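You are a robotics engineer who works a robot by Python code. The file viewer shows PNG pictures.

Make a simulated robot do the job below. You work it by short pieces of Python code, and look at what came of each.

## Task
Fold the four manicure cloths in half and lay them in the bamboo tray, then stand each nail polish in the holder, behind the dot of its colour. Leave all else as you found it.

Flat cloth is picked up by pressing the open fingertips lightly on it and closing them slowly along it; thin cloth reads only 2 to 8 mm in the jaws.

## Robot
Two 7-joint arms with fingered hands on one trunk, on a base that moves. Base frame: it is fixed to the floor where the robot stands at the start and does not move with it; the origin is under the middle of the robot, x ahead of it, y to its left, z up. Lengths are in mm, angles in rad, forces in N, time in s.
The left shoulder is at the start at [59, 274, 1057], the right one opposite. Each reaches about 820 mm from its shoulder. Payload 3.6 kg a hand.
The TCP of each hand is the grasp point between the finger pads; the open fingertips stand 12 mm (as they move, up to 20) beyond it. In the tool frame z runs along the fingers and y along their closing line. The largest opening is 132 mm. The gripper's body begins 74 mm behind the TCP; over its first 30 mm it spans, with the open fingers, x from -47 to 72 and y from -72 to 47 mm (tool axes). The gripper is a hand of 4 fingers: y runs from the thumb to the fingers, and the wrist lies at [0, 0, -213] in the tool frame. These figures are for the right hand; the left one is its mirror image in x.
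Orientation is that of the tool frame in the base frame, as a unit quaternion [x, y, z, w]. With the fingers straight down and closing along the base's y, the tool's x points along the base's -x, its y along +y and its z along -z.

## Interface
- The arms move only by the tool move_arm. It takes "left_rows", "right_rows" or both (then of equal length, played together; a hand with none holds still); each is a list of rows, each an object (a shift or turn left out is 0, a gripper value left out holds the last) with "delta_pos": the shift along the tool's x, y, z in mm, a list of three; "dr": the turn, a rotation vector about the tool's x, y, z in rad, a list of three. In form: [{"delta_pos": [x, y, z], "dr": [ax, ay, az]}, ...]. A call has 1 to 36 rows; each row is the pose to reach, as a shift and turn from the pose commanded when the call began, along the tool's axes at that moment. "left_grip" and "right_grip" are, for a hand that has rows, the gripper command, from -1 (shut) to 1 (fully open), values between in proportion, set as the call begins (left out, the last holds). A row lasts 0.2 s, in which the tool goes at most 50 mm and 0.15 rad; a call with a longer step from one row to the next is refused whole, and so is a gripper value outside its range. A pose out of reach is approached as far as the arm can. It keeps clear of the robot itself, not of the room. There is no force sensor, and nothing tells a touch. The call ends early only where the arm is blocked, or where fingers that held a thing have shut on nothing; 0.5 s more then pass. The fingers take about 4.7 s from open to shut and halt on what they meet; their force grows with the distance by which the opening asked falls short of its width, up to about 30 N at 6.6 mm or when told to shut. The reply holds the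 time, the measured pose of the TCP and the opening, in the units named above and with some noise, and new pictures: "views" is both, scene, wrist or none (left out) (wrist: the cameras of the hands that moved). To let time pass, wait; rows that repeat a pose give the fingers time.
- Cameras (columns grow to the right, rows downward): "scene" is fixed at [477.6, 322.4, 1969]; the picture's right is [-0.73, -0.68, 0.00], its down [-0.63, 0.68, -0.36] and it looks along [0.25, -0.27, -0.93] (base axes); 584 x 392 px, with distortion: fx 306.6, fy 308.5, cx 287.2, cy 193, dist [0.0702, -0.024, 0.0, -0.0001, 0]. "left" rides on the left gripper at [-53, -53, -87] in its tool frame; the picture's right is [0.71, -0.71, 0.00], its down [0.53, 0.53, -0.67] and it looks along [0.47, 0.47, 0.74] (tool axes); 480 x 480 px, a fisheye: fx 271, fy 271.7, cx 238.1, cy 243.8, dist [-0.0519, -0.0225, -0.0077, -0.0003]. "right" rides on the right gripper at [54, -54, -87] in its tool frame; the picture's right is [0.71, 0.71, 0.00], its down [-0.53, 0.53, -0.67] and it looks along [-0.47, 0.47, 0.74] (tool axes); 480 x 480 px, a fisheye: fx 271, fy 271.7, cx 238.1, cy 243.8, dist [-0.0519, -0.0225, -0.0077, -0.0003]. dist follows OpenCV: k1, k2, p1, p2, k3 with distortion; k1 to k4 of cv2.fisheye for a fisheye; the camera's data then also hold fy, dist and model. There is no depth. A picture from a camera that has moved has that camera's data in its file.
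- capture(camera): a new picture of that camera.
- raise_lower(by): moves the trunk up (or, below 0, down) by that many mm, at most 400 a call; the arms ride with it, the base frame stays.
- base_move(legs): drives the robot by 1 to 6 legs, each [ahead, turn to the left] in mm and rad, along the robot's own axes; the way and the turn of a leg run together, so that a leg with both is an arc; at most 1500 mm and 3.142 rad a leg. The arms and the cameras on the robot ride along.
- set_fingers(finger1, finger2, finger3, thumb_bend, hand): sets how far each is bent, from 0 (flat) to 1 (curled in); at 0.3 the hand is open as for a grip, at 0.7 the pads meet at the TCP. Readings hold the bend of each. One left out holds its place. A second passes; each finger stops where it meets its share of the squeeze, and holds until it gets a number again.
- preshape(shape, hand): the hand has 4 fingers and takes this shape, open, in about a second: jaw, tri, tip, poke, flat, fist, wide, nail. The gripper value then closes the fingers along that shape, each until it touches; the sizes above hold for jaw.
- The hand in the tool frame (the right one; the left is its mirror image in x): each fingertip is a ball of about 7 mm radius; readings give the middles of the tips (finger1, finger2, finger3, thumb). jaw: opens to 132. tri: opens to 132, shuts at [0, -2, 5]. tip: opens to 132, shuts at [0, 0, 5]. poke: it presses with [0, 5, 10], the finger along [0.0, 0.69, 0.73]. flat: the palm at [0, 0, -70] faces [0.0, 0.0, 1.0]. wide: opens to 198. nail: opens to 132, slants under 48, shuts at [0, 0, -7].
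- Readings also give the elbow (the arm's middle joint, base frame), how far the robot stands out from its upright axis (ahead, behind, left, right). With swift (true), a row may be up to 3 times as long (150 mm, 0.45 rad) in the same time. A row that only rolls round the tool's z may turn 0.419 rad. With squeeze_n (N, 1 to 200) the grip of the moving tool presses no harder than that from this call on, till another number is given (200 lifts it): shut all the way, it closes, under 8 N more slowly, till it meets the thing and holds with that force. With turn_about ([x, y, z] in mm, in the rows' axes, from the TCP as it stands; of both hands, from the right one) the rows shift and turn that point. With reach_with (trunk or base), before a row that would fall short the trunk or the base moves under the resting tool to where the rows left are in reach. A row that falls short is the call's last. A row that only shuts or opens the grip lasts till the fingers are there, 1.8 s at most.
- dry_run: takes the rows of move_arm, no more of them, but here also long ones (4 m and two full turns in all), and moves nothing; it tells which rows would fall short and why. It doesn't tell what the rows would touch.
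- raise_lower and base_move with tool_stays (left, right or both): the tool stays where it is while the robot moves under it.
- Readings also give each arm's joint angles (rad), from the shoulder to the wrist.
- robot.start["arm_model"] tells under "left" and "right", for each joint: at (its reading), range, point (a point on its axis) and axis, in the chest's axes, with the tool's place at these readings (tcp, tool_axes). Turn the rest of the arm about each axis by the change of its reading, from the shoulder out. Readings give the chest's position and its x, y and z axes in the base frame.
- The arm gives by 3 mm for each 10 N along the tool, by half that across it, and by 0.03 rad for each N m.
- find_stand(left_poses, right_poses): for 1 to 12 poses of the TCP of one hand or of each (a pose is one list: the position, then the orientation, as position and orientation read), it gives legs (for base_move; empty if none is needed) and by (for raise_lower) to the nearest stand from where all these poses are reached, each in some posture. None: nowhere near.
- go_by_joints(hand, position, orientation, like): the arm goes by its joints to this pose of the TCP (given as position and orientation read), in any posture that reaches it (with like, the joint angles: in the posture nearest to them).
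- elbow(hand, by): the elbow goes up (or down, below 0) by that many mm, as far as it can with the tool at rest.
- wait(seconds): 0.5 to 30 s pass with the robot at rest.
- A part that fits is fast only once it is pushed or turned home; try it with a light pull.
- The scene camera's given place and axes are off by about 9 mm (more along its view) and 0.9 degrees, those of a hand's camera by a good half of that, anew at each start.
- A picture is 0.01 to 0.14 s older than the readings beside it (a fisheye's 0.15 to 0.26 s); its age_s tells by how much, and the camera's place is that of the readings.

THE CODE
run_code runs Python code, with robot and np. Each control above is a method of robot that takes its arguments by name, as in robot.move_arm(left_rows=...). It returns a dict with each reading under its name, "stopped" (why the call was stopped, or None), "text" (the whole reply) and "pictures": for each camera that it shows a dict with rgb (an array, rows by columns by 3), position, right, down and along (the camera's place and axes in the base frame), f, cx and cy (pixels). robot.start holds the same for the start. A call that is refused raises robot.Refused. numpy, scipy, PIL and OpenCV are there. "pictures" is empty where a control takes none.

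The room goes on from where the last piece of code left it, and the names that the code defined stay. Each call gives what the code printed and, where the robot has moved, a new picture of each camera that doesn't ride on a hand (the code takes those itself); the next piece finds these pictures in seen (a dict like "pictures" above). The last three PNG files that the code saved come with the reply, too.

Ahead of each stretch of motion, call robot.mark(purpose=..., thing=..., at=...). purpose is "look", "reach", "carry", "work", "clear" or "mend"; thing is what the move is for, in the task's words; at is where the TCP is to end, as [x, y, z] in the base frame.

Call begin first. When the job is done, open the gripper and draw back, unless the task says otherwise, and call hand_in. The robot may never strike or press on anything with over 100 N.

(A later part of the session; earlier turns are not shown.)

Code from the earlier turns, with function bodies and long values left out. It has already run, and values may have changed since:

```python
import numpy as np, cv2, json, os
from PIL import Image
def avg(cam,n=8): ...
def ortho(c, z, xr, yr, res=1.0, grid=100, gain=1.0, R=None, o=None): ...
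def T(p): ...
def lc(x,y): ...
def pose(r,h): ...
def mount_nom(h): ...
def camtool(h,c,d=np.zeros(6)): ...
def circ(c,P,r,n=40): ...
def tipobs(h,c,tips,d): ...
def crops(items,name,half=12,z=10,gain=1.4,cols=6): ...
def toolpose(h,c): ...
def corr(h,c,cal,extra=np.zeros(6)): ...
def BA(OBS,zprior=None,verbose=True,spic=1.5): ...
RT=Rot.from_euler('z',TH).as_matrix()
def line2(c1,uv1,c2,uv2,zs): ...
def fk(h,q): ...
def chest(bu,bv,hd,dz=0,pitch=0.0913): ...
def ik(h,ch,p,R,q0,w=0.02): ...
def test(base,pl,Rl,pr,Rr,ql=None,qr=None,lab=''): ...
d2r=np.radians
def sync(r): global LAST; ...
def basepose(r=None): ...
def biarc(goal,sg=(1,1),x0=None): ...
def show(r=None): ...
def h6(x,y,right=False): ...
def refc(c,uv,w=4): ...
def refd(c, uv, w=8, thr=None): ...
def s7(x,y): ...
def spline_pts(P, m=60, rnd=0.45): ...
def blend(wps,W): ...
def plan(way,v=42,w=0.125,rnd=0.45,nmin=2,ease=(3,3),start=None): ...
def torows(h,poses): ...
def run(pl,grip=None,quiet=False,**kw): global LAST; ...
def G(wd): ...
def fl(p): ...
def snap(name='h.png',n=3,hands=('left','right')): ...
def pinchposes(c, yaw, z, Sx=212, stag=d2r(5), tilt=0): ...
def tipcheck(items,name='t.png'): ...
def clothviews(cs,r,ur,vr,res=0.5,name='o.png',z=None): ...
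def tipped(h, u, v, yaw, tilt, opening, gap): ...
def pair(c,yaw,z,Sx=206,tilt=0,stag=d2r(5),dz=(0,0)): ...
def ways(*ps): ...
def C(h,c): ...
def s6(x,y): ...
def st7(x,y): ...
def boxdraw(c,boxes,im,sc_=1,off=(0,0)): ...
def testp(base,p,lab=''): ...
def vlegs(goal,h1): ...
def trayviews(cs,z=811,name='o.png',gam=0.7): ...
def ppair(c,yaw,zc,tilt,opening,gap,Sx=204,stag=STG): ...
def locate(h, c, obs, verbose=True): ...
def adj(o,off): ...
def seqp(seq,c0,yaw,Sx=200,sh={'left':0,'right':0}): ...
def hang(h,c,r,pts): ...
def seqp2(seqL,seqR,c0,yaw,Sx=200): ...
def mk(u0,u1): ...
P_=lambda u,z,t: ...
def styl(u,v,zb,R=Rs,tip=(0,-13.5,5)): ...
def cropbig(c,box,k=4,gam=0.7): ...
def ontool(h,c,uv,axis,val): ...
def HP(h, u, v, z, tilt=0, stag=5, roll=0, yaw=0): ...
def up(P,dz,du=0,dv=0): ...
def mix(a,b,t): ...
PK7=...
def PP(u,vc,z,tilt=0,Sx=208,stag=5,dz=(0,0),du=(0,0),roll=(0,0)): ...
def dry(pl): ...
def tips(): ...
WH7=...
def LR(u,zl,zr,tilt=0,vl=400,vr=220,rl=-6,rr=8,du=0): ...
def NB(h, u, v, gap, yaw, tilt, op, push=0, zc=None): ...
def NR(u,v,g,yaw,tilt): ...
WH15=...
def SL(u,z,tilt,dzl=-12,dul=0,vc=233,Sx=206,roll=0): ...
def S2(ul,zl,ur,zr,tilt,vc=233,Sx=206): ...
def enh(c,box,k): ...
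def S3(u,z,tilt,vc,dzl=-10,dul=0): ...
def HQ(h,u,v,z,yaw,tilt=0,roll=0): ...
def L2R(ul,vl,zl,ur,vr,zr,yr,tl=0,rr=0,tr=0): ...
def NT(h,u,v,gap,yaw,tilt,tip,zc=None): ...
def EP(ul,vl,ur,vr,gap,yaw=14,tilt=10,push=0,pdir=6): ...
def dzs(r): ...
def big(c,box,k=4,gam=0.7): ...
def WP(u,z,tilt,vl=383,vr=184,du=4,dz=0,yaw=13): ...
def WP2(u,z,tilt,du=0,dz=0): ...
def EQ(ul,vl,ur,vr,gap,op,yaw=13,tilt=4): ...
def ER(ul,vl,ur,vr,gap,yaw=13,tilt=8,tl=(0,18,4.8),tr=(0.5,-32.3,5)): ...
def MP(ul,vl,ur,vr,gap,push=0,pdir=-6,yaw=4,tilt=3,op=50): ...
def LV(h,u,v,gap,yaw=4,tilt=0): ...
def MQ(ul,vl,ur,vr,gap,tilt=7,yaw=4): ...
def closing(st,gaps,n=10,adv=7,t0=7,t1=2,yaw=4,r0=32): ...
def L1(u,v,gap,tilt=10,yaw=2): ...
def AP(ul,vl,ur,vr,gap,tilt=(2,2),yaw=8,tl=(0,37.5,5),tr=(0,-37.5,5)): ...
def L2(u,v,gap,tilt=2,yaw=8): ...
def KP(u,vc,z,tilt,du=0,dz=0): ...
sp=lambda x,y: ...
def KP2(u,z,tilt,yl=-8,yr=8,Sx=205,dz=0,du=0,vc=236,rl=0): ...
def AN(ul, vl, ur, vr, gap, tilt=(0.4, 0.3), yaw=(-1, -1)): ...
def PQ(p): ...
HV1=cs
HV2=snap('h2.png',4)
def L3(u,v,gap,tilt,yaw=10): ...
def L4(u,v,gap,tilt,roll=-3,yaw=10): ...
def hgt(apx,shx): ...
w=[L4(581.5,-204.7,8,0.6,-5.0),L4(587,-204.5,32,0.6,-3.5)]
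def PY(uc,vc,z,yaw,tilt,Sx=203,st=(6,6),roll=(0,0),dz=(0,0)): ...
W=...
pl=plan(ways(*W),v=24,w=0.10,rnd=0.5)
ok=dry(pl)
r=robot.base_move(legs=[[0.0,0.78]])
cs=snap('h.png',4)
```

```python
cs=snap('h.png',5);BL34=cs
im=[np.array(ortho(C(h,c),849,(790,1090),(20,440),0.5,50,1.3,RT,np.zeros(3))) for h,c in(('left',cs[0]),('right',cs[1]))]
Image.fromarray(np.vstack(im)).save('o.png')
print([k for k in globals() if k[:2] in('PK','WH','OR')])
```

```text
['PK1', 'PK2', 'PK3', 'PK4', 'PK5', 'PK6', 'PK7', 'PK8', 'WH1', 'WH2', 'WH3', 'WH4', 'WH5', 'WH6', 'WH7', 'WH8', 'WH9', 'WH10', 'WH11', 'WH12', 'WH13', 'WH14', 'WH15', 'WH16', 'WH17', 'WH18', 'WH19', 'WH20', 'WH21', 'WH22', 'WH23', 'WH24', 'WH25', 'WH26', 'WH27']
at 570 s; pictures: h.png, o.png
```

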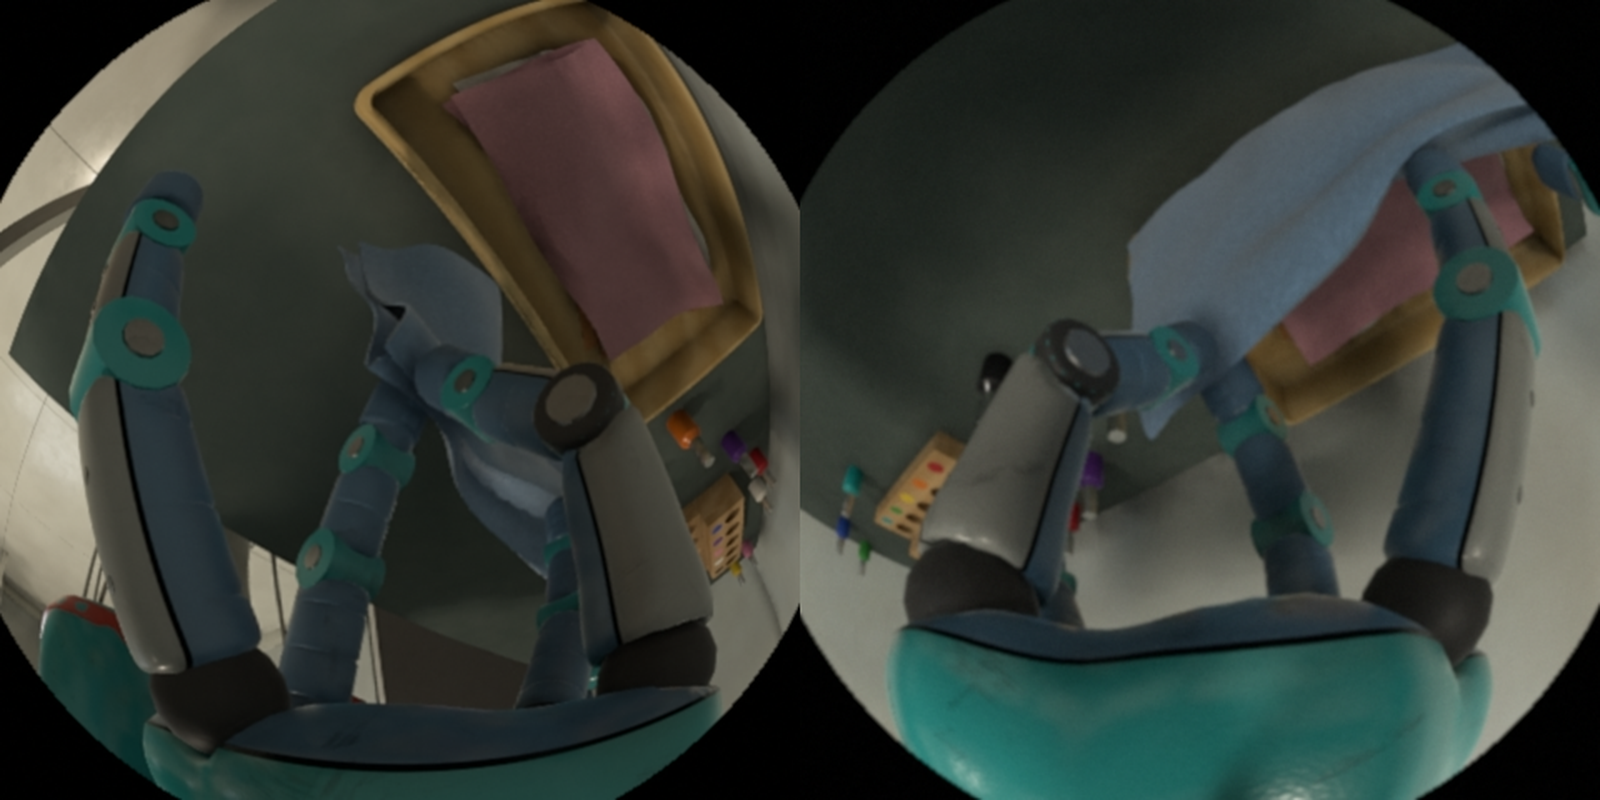

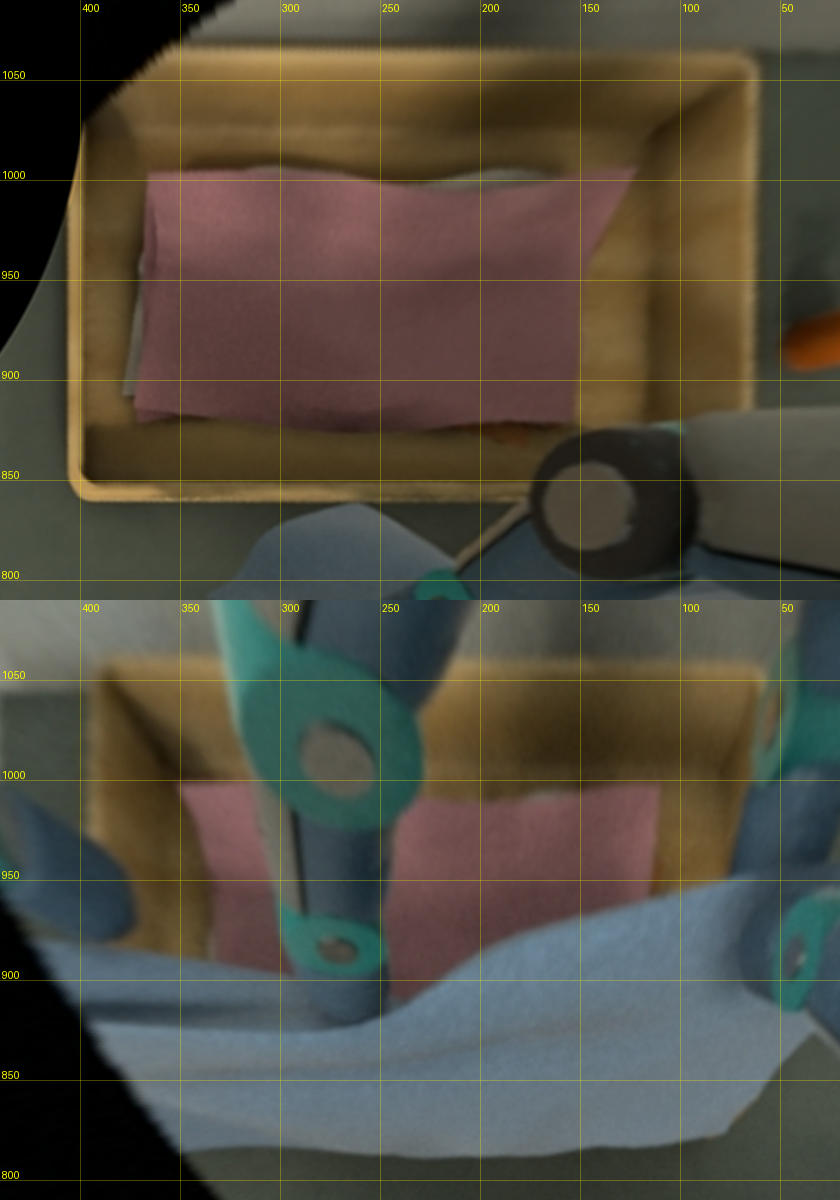

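```python
for k in ['PK%d'%i for i in range(1,9)]+['WH%d'%i for i in range(1,28)]:
    o=globals()[k]
    if isinstance(o,(list,tuple)):
        print(k,[T(c['position']).round().tolist() if isinstance(c,dict) else type(c) for c in o])
    elif isinstance(o,dict) and 'position' in o: print(k,T(o['position']).round())
print([T(c['position']).round().tolist() for c in BL34])
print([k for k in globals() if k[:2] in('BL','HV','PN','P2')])
```

```text
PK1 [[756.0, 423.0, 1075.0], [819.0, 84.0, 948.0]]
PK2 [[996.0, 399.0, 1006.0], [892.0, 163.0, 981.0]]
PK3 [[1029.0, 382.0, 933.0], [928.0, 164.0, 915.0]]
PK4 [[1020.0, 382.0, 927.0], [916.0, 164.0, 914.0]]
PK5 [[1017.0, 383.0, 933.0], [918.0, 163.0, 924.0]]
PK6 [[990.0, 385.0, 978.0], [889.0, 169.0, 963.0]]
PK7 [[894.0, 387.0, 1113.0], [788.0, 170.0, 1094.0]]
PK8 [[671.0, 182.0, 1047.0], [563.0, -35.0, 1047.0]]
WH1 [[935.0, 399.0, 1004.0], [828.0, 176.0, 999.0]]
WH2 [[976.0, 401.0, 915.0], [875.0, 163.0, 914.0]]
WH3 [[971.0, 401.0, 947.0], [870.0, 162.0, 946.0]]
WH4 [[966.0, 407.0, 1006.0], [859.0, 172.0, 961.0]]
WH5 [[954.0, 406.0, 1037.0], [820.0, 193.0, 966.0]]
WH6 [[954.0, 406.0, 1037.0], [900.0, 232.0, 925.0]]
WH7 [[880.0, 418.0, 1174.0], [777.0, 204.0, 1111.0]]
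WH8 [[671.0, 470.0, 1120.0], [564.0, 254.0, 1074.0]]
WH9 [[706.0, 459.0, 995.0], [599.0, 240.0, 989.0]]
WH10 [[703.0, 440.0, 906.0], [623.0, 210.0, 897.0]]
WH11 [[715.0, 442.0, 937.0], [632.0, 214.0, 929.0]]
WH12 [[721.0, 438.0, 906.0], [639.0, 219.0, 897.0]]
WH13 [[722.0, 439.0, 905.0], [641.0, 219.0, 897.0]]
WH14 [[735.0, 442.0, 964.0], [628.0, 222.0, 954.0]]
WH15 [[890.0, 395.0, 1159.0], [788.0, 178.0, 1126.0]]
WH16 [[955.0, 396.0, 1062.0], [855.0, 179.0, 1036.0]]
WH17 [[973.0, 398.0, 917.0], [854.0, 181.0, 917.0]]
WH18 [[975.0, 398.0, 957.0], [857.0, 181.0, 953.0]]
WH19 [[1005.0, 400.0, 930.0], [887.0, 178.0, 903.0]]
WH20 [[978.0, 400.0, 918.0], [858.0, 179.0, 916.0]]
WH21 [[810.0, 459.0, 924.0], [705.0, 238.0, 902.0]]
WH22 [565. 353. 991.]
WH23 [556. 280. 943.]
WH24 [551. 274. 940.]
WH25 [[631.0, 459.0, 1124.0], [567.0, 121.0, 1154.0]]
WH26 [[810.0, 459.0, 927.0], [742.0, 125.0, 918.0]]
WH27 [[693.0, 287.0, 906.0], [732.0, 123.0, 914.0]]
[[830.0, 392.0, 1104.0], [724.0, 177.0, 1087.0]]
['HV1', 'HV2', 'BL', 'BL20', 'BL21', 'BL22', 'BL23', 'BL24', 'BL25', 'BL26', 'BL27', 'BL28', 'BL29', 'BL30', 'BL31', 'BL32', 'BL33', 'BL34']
at 570 s; pictures: none, as the robot has not moved
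```

```python
im=[np.array(ortho(C('left',c),849,(790,1090),(20,440),0.6,50,1.3,RT,np.zeros(3))) for c in(PK7[0],WH15[0],WH7[0],BL34[0])]
Image.fromarray(np.vstack([np.hstack(im[:2]),np.hstack(im[2:])])).save('o.png')
```

```text
at 570 s; pictures: o.png
```

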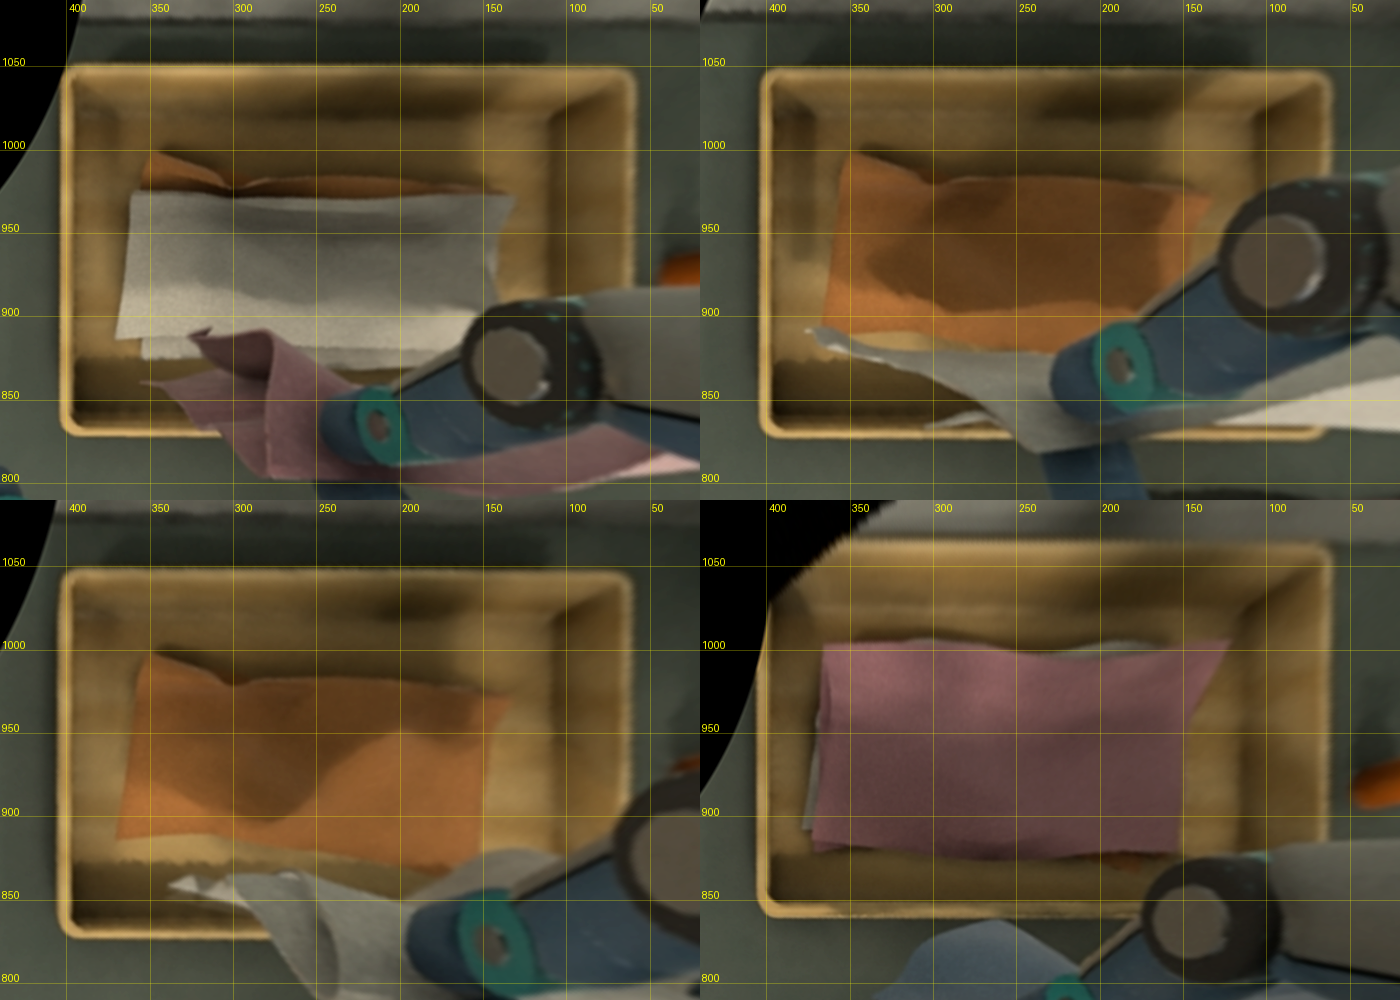

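```python
DU=13;VC=242
def PB(u,z,t,Sx=204): return PP(u+DU,VC,z,t,Sx,6)
W=[PB(845,1007,13),PB(866,967,14)]
pl=plan(ways(*W),v=17,w=0.08,rnd=0.5)
if dry(pl):
    robot.mark(purpose='carry',thing='blue manicure cloth',at=PB(976,861,27)['left'][0].tolist())
    r=run(pl,quiet=True)
    r=robot.set_fingers(hand='left',finger1=0);r=robot.set_fingers(hand='right',finger3=0);LAST=r;show()
    avg('left',1)
    cs=snap('h.png',4);BL35=cs
    trayviews([('left',cs[0]),('right',cs[1])],824,'o.png')
```

```text
dry 9 ok
  note: ["left joints allow a turn about the tool's z of: [4.014, -2.269]", "right joints allow a turn about the tool's z of: [1.92, -4.014]"]
t 574.7 stopped None base [318.3 135.3   4.8] chest z 1140.0 0.0302
  left [879.8 344.4 966.5] cmd-meas [-0.8 -0.4  0.5] z [0.24, 0.002, -0.971] yaw -173.9 w 85.1 bend [0.0, 0.68, 0.28, 0.69] tips [[-98.3, -0.7, -11.6], [0.5, 5.3, 7.9], [74.9, 0.3, 3.8], [0.1, -7.5, 4.1]] q [1.47, 0.75, -1.2, 1.44, -1.76, 1.47, 1.01] elb [ 626.   550.5 1162.9]
  right [879.6 139.5 966.2] cmd-meas [-0.6  0.5  0.8] z [0.244, -0.003, -0.97] yaw 6.0 w 59.8 bend [0.28, 0.68, 0.06, 0.7] tips [[75.3, -0.3, 3.7], [-0.2, 7.0, 7.0], [-96.3, -0.7, -10.1], [0.5, -1.8, 4.0]] q [1.61, 0.44, -1.3, 1.26, 1.4, -1.48, 1.13] elb [ 700.6 -120.5 1176. ]
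at 575 s; pictures: scene, h.png, o.png
```

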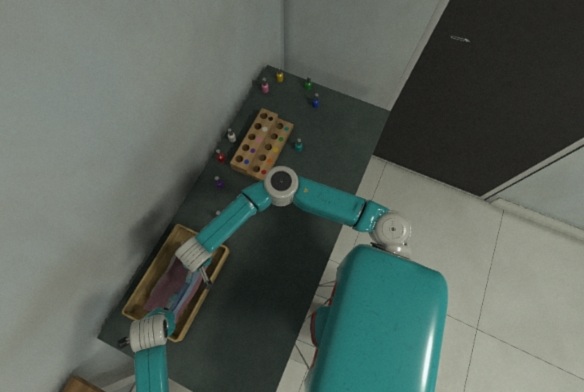

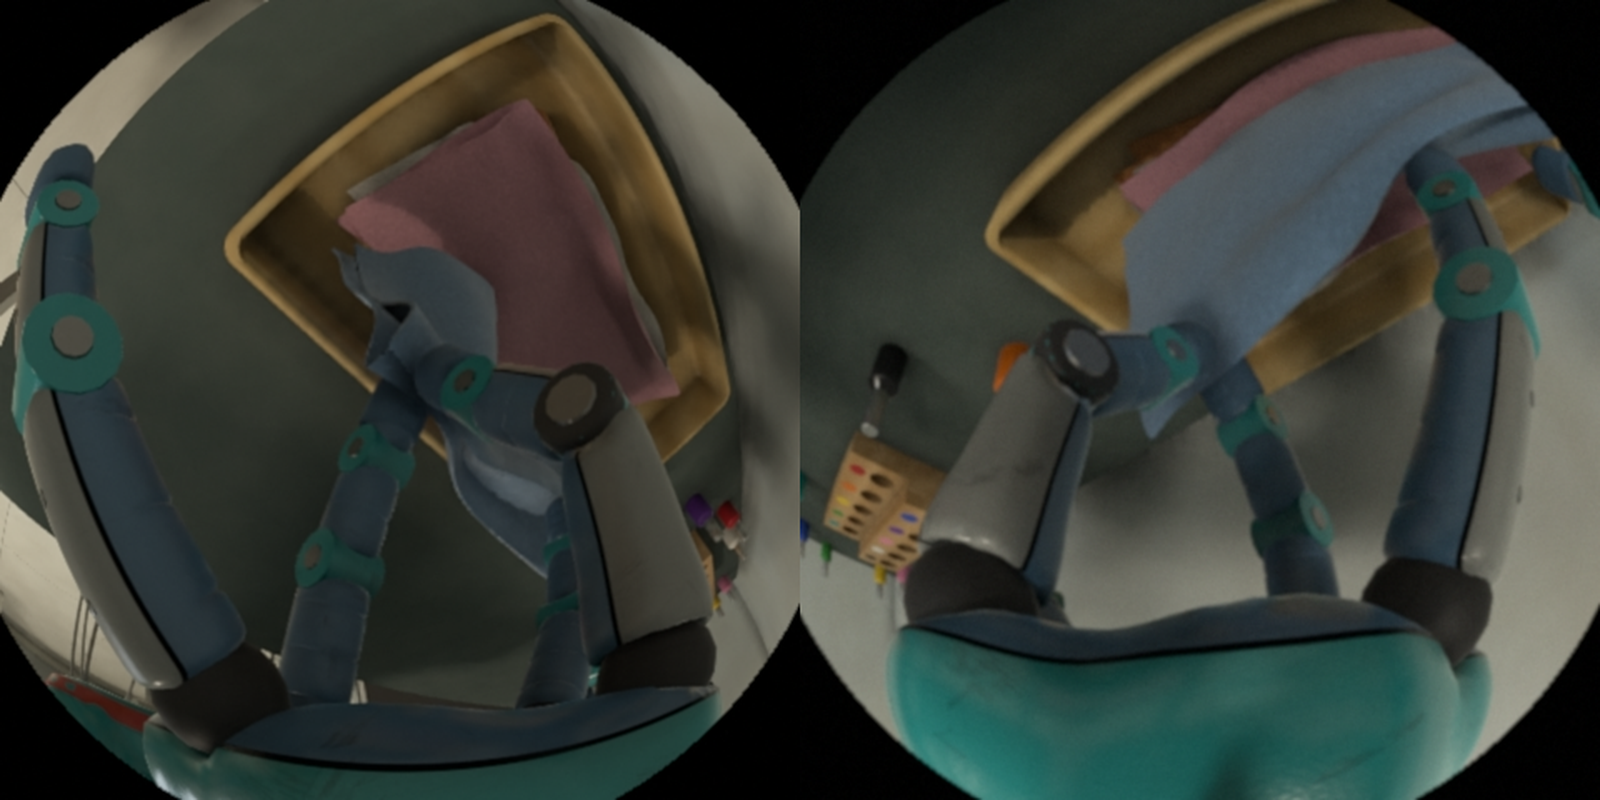

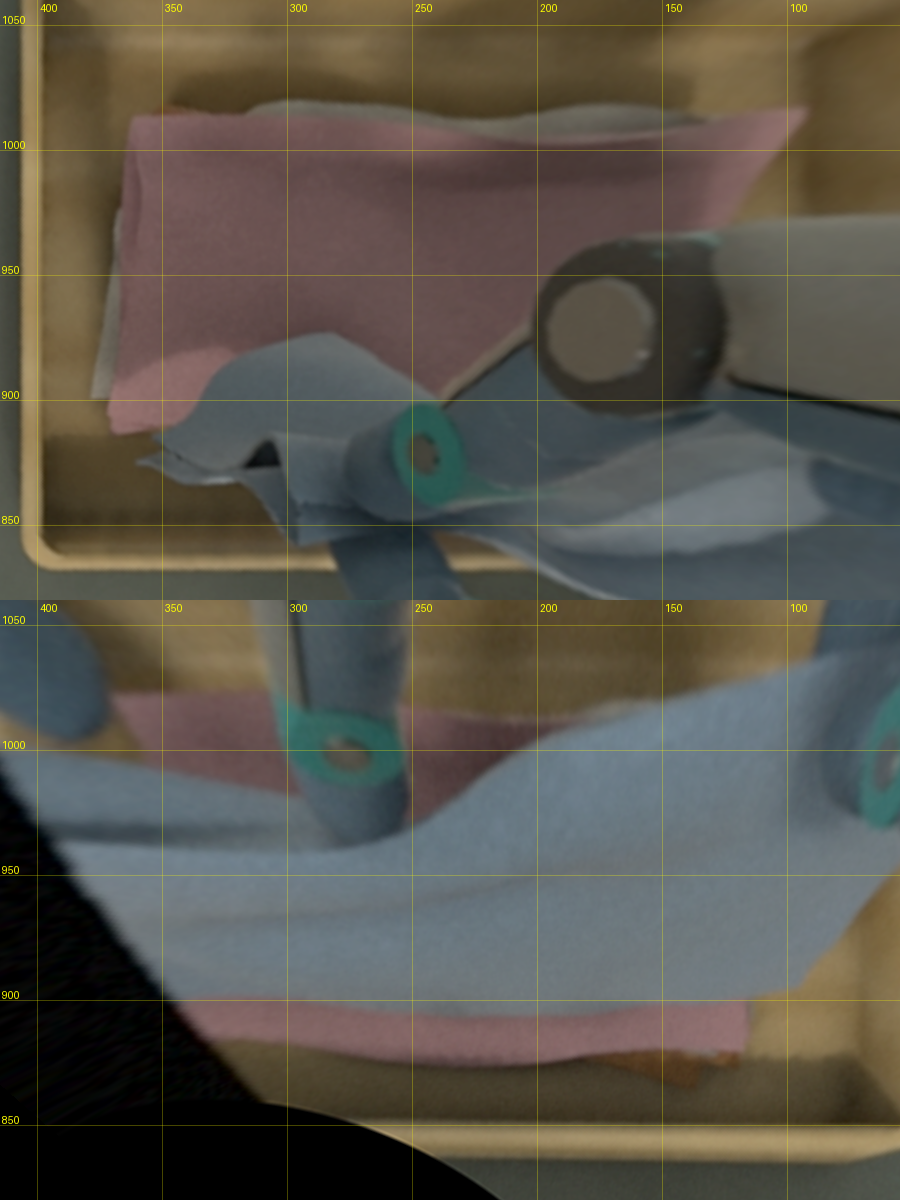

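```python
W=[PB(851,946,11,209)]
pl=plan(ways(*W),v=9,w=0.06,rnd=0.5,ease=(2,2))
if dry(pl):
    r=run(pl)
    avg('left',3)
    cs=snap('h.png',4);BL36=cs
    trayviews([('left',cs[0]),('right',cs[1])],830,'o.png')
```

```text
dry 4 ok
t 576.0 stopped None base [318.3 135.3   4.8] chest z 1140.0 0.0301
  left [865.  346.6 945.7] cmd-meas [-1.  -0.1  0.3] z [0.191, -0.0, -0.982] yaw -173.9 w 85.1 bend [0.0, 0.68, 0.28, 0.69] tips [[-98.3, -0.7, -11.6], [0.5, 5.3, 7.9], [74.9, 0.3, 3.8], [0.1, -7.5, 4.1]] q [1.43, 0.76, -1.21, 1.47, -1.74, 1.47, 1.02] elb [ 623.3  555.6 1153. ]
  right [864.3 137.3 945.5] cmd-meas [-0.3  0.2  0.5] z [0.192, -0.005, -0.981] yaw 6.0 w 59.8 bend [0.28, 0.68, 0.07, 0.7] tips [[75.3, -0.3, 3.7], [-0.2, 7.0, 7.0], [-96.3, -0.7, -10.1], [0.5, -1.8, 4.0]] q [1.58, 0.45, -1.3, 1.3, 1.41, -1.48, 1.15] elb [ 701.2 -125.  1164. ]
  note: ["left joints allow a turn about the tool's z of: [4.014, -1.92]", "right joints allow a turn about the tool's z of: [1.92, -4.014]"]
at 576 s; pictures: scene, h.png, o.png
```

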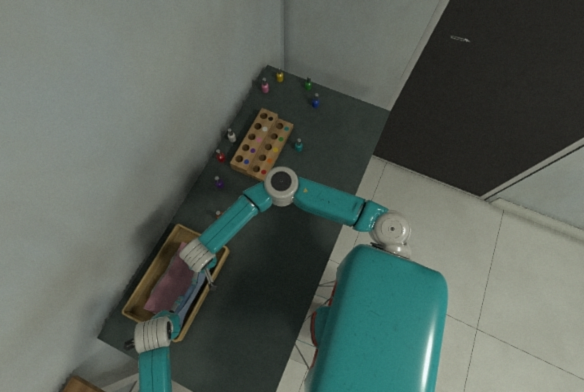

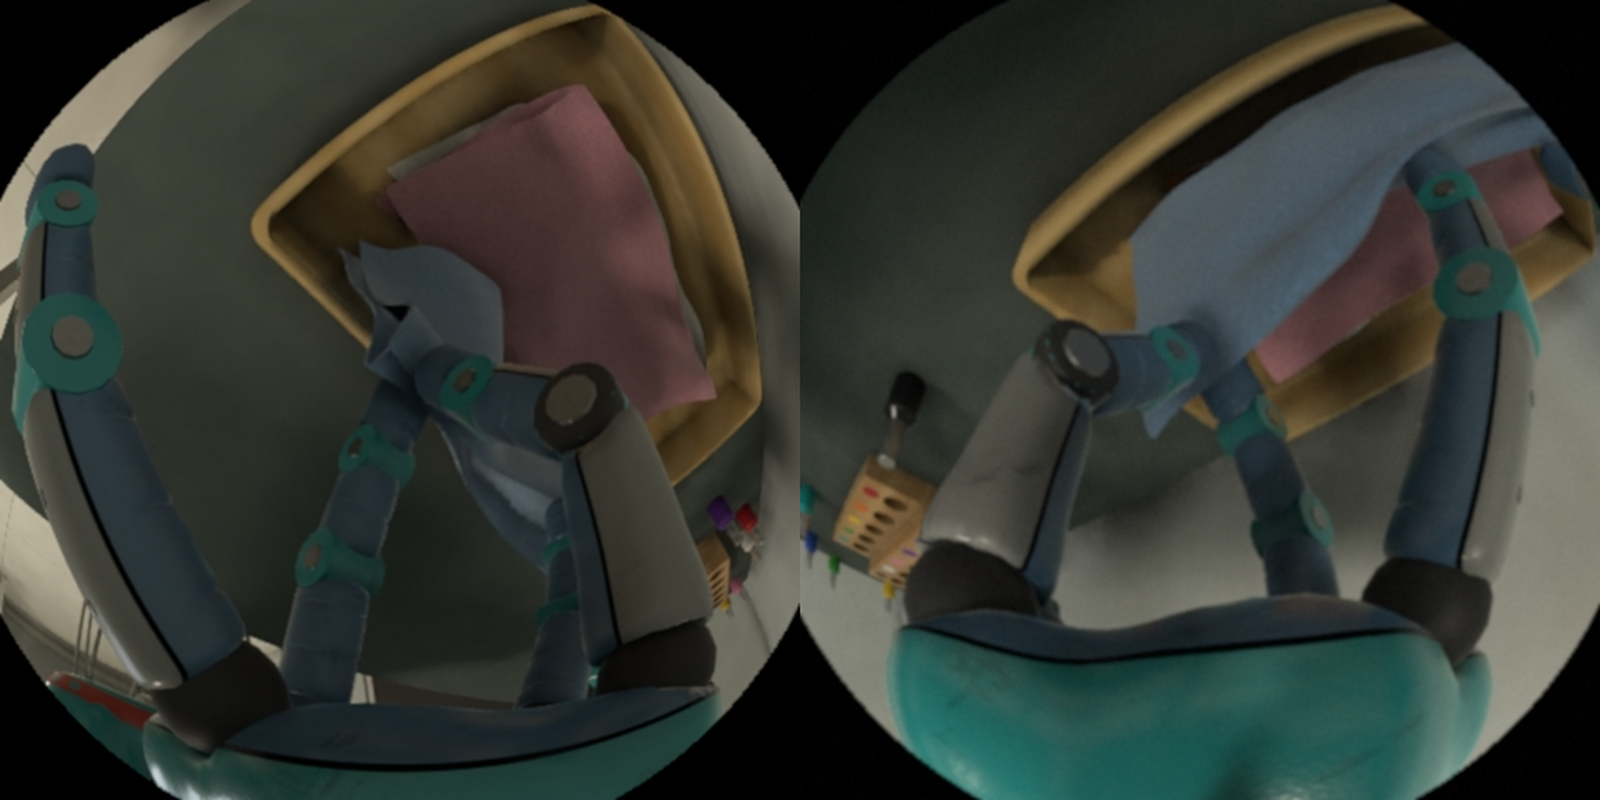

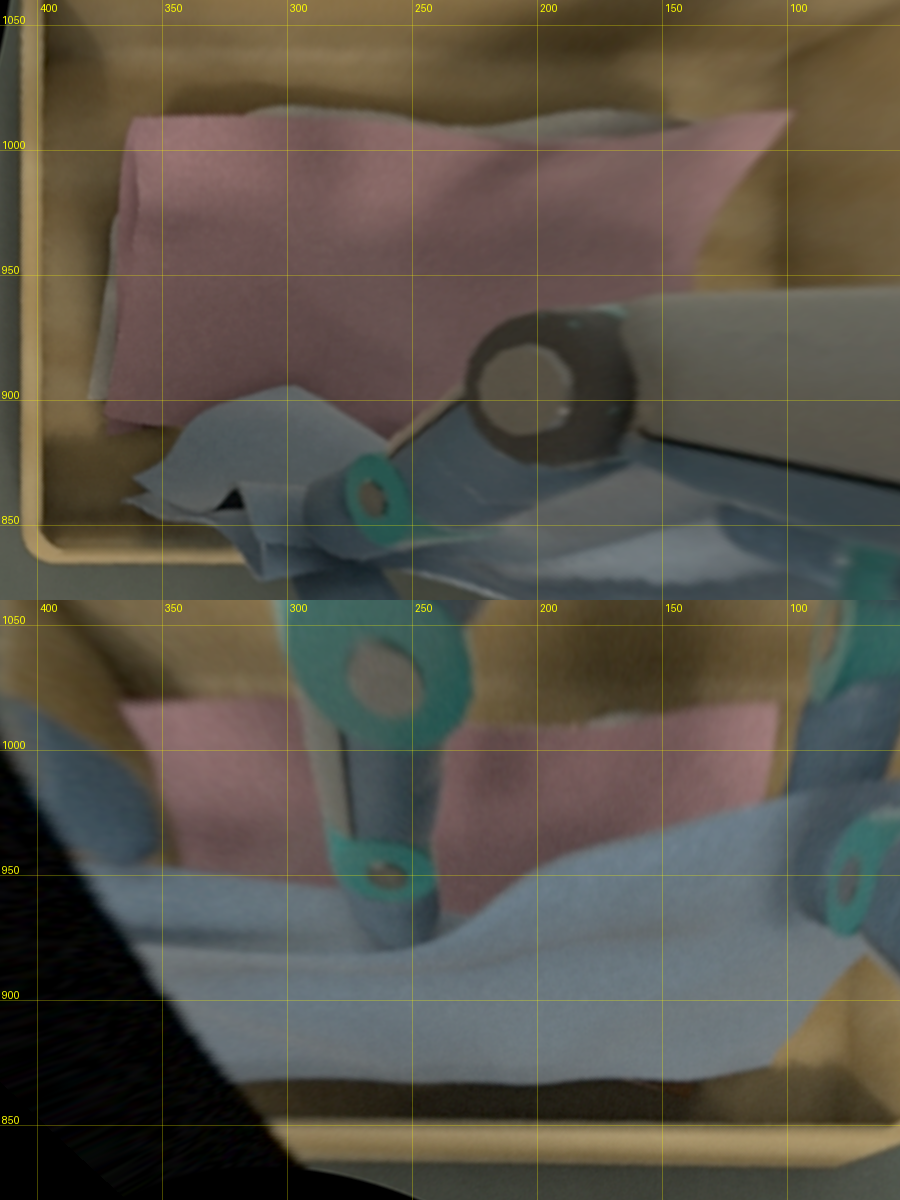

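```python
W=[PB(863,936,13,209),PB(897,924,18,209),PB(941,890,24,209),PB(971,861,27,208)]
pl=plan(ways(*W),v=13,w=0.08,rnd=0.4)
if dry(pl):
    r=run(pl)
    avg('left',2)
    cs=snap('h.png',4);BL37=cs
    trayviews([('left',cs[0]),('right',cs[1])],828,'o.png')
```

```text
dry 14 ok
t 579.5 stopped None base [318.3 135.3   4.8] chest z 1143.0 0.0292
  left [984.5 346.  860.4] cmd-meas [-0.5 -0.   0.6] z [0.445, 0.001, -0.895] yaw -173.3 w 85.1 bend [0.0, 0.68, 0.28, 0.69] tips [[-98.3, -0.7, -11.6], [0.5, 5.3, 7.9], [74.9, 0.3, 3.8], [0.1, -7.5, 4.1]] q [1.35, 0.49, -1.28, 0.95, -2.0, 1.06, 0.83] elb [ 640.8  489.8 1100. ]
  right [984.1 138.1 859.8] cmd-meas [-0.1 -0.1  1.2] z [0.449, -0.001, -0.893] yaw 6.6 w 59.8 bend [0.28, 0.68, 0.07, 0.7] tips [[75.3, -0.3, 3.7], [-0.2, 7.0, 7.0], [-95.3, 0.4, -9.9], [0.5, -1.8, 4.0]] q [1.47, 0.2, -1.4, 0.74, 1.15, -1.1, 0.93] elb [ 688.1  -64.6 1109. ]
  note: ["left joints allow a turn about the tool's z of: [3.84, -2.269]", "right joints allow a turn about the tool's z of: [2.094, -3.84]"]
at 579 s; pictures: scene, h.png, o.png
```

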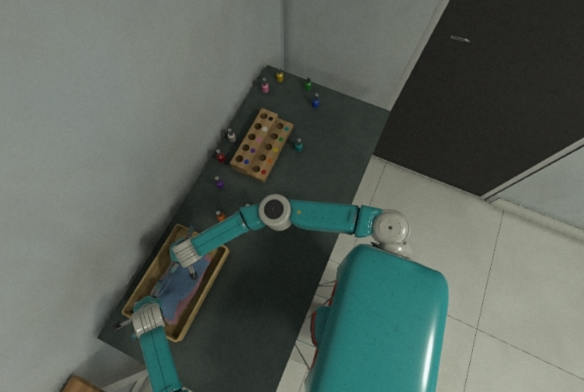

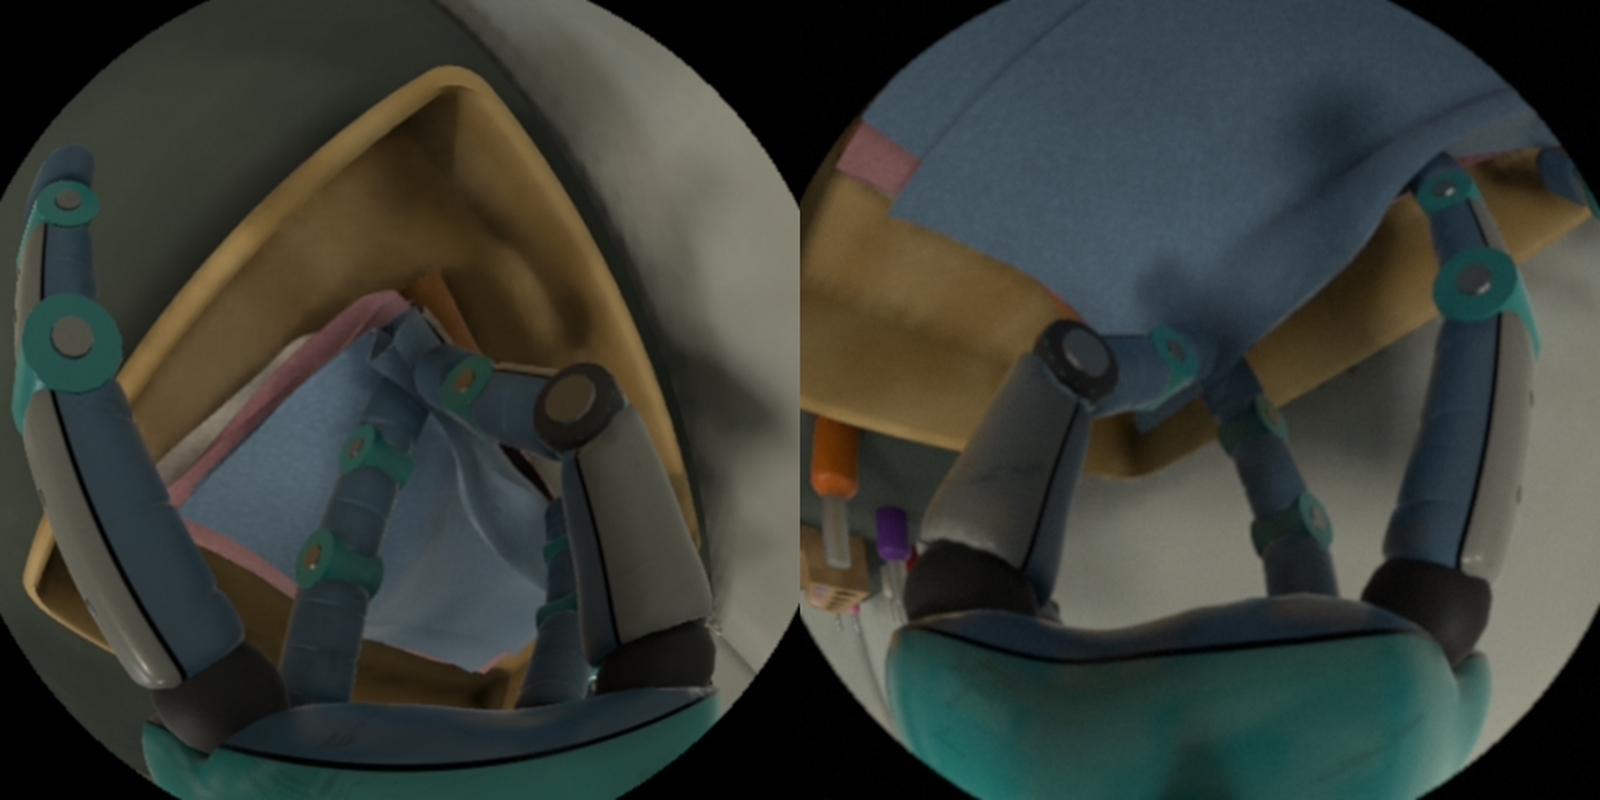

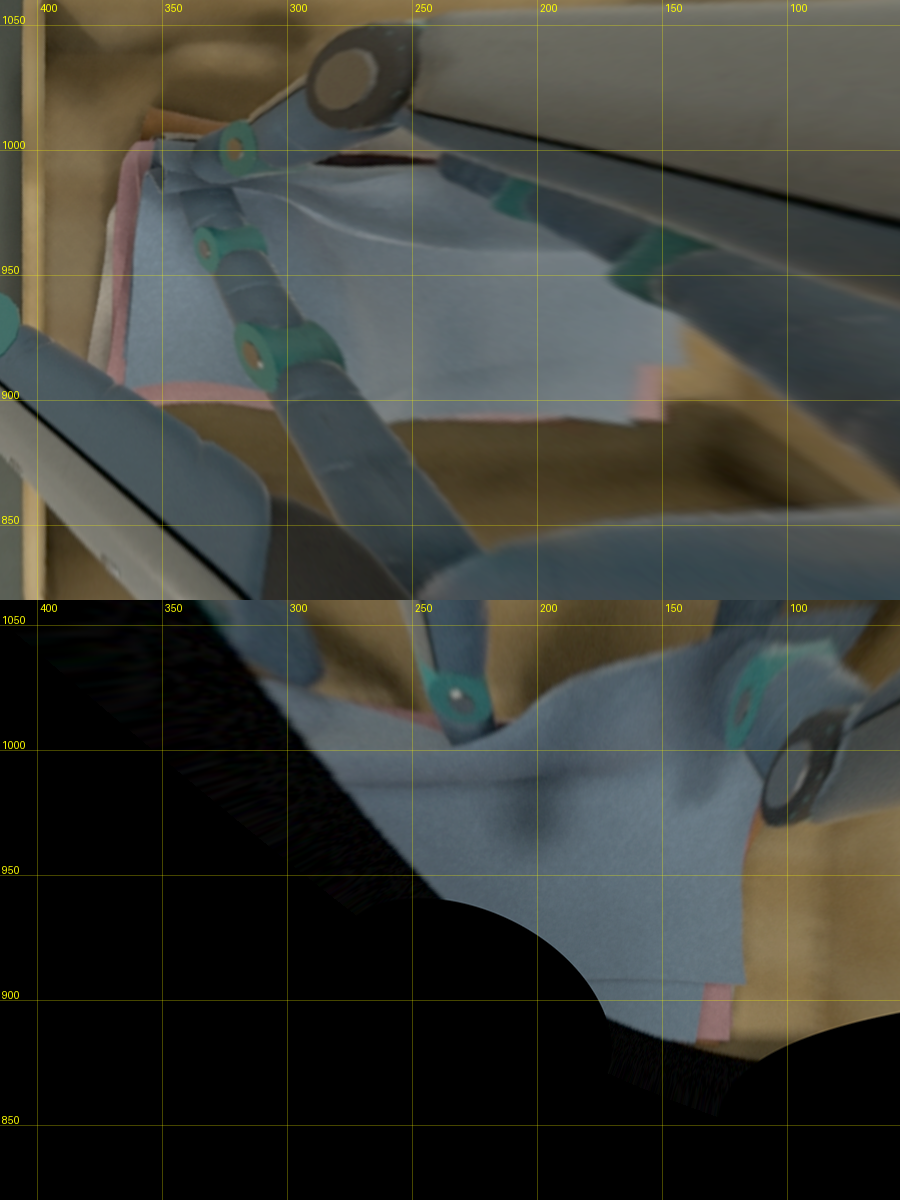

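```python
W=[PB(981,857,28,208),PB(999,856,32,208)]
pl=plan(ways(*W),v=4.2,w=0.02,rnd=0.4)
if dry(pl):
    robot.mark(purpose='clear',thing='blue manicure cloth',at=PB(895,965,19,208)['left'][0].tolist())
    r=run(pl,grip=G(22))
    avg('left',2)
    cs=snap('h.png',4);BL38=cs
    trayviews([('left',cs[0]),('right',cs[1])],830,'o.png')
```

```text
dry 9 ok
t 581.6 stopped None base [318.3 135.3   4.8] chest z 1143.0 0.0292
  left [1012.5  346.5  855.5] cmd-meas [-0.5 -0.5  0.5] z [0.524, 0.002, -0.852] yaw -173.2 w 21.1 bend [0.09, 0.63, 0.09, 0.64] tips [[-91.7, -0.3, -6.0], [-0.6, 18.0, 4.6], [91.4, -0.2, -6.2], [0.4, -17.6, 4.9]] q [1.34, 0.43, -1.28, 0.81, -2.04, 0.94, 0.8] elb [ 643.4  470.3 1093.1]
  right [1012.2  138.6  855.1] cmd-meas [-0.2 -0.6  0.9] z [0.53, -0.002, -0.848] yaw 7.1 w 22.4 bend [0.06, 0.63, 0.05, 0.63] tips [[96.5, 0.1, -9.2], [0.0, 17.7, 4.7], [-96.0, 0.3, -9.1], [-0.1, -17.9, 5.8]] q [1.46, 0.12, -1.41, 0.56, 1.1, -0.99, 0.87] elb [ 679.7  -41.3 1100. ]
  note: ["left joints allow a turn about the tool's z of: [3.84, -2.269]", "right joints allow a turn about the tool's z of: [2.094, -3.84]"]
at 582 s; pictures: scene, h.png, o.png
```

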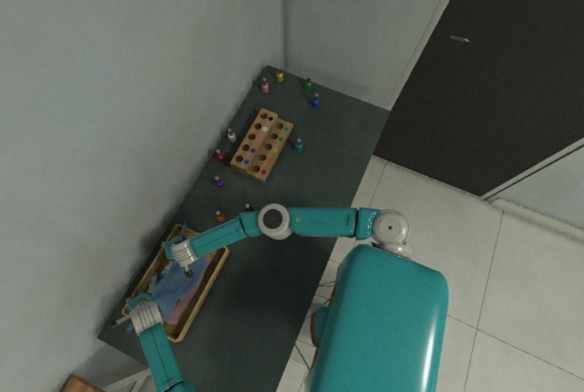

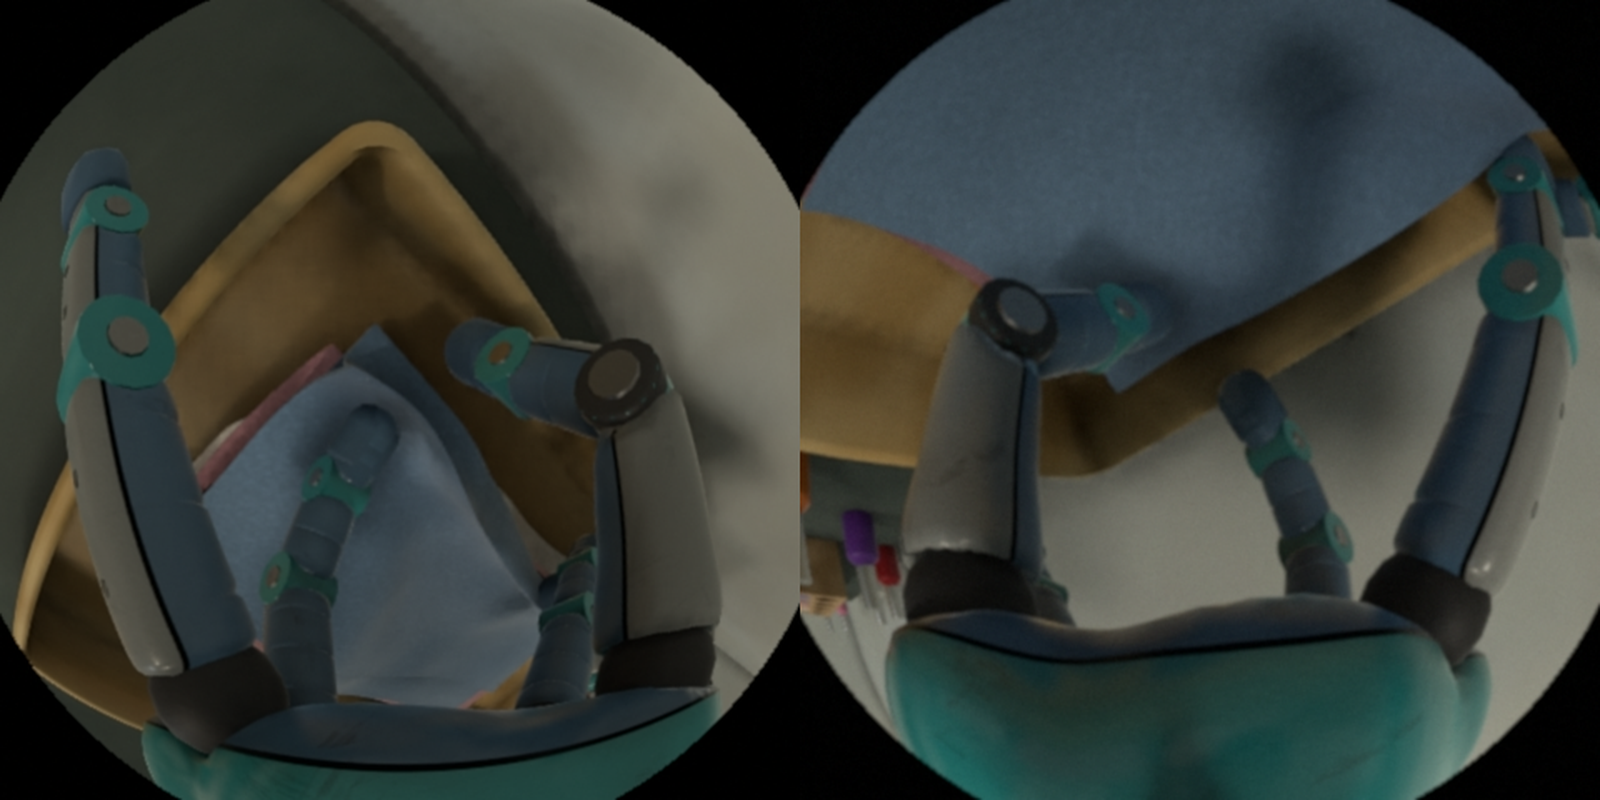

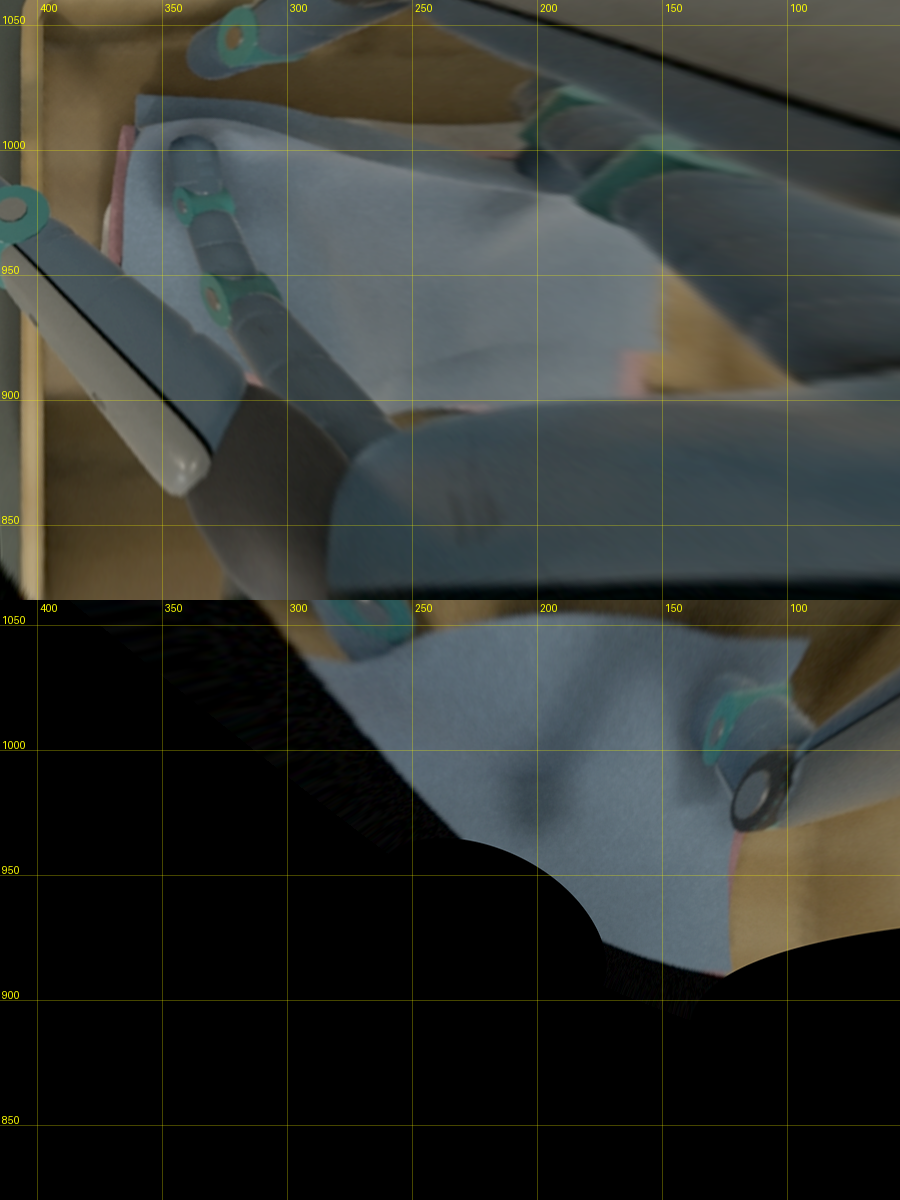

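```python
Image.fromarray(np.hstack([np.array(Image.fromarray(c['rgb']).resize((800,800),Image.LANCZOS)) for c in HV1])).save('a1.png')
Image.fromarray(np.hstack([np.array(Image.fromarray(c['rgb']).resize((800,800),Image.LANCZOS)) for c in HV2])).save('a2.png')
print([T(c['position']) for c in HV1+HV2])
s=avg('scene',16);SC1=s
Image.fromarray(big(s,(190,55,350,235),6,0.8)).save('a3.png')
```

```text
[array([ 956.2,   -1.9, 1061.5]), array([ 741.6, -113.8, 1028.1]), array([ 933.8,  -74.1, 1061.7]), array([ 707. , -158.9, 1028.5])]
at 582 s; pictures: a1.png, a2.png, a3.png
```

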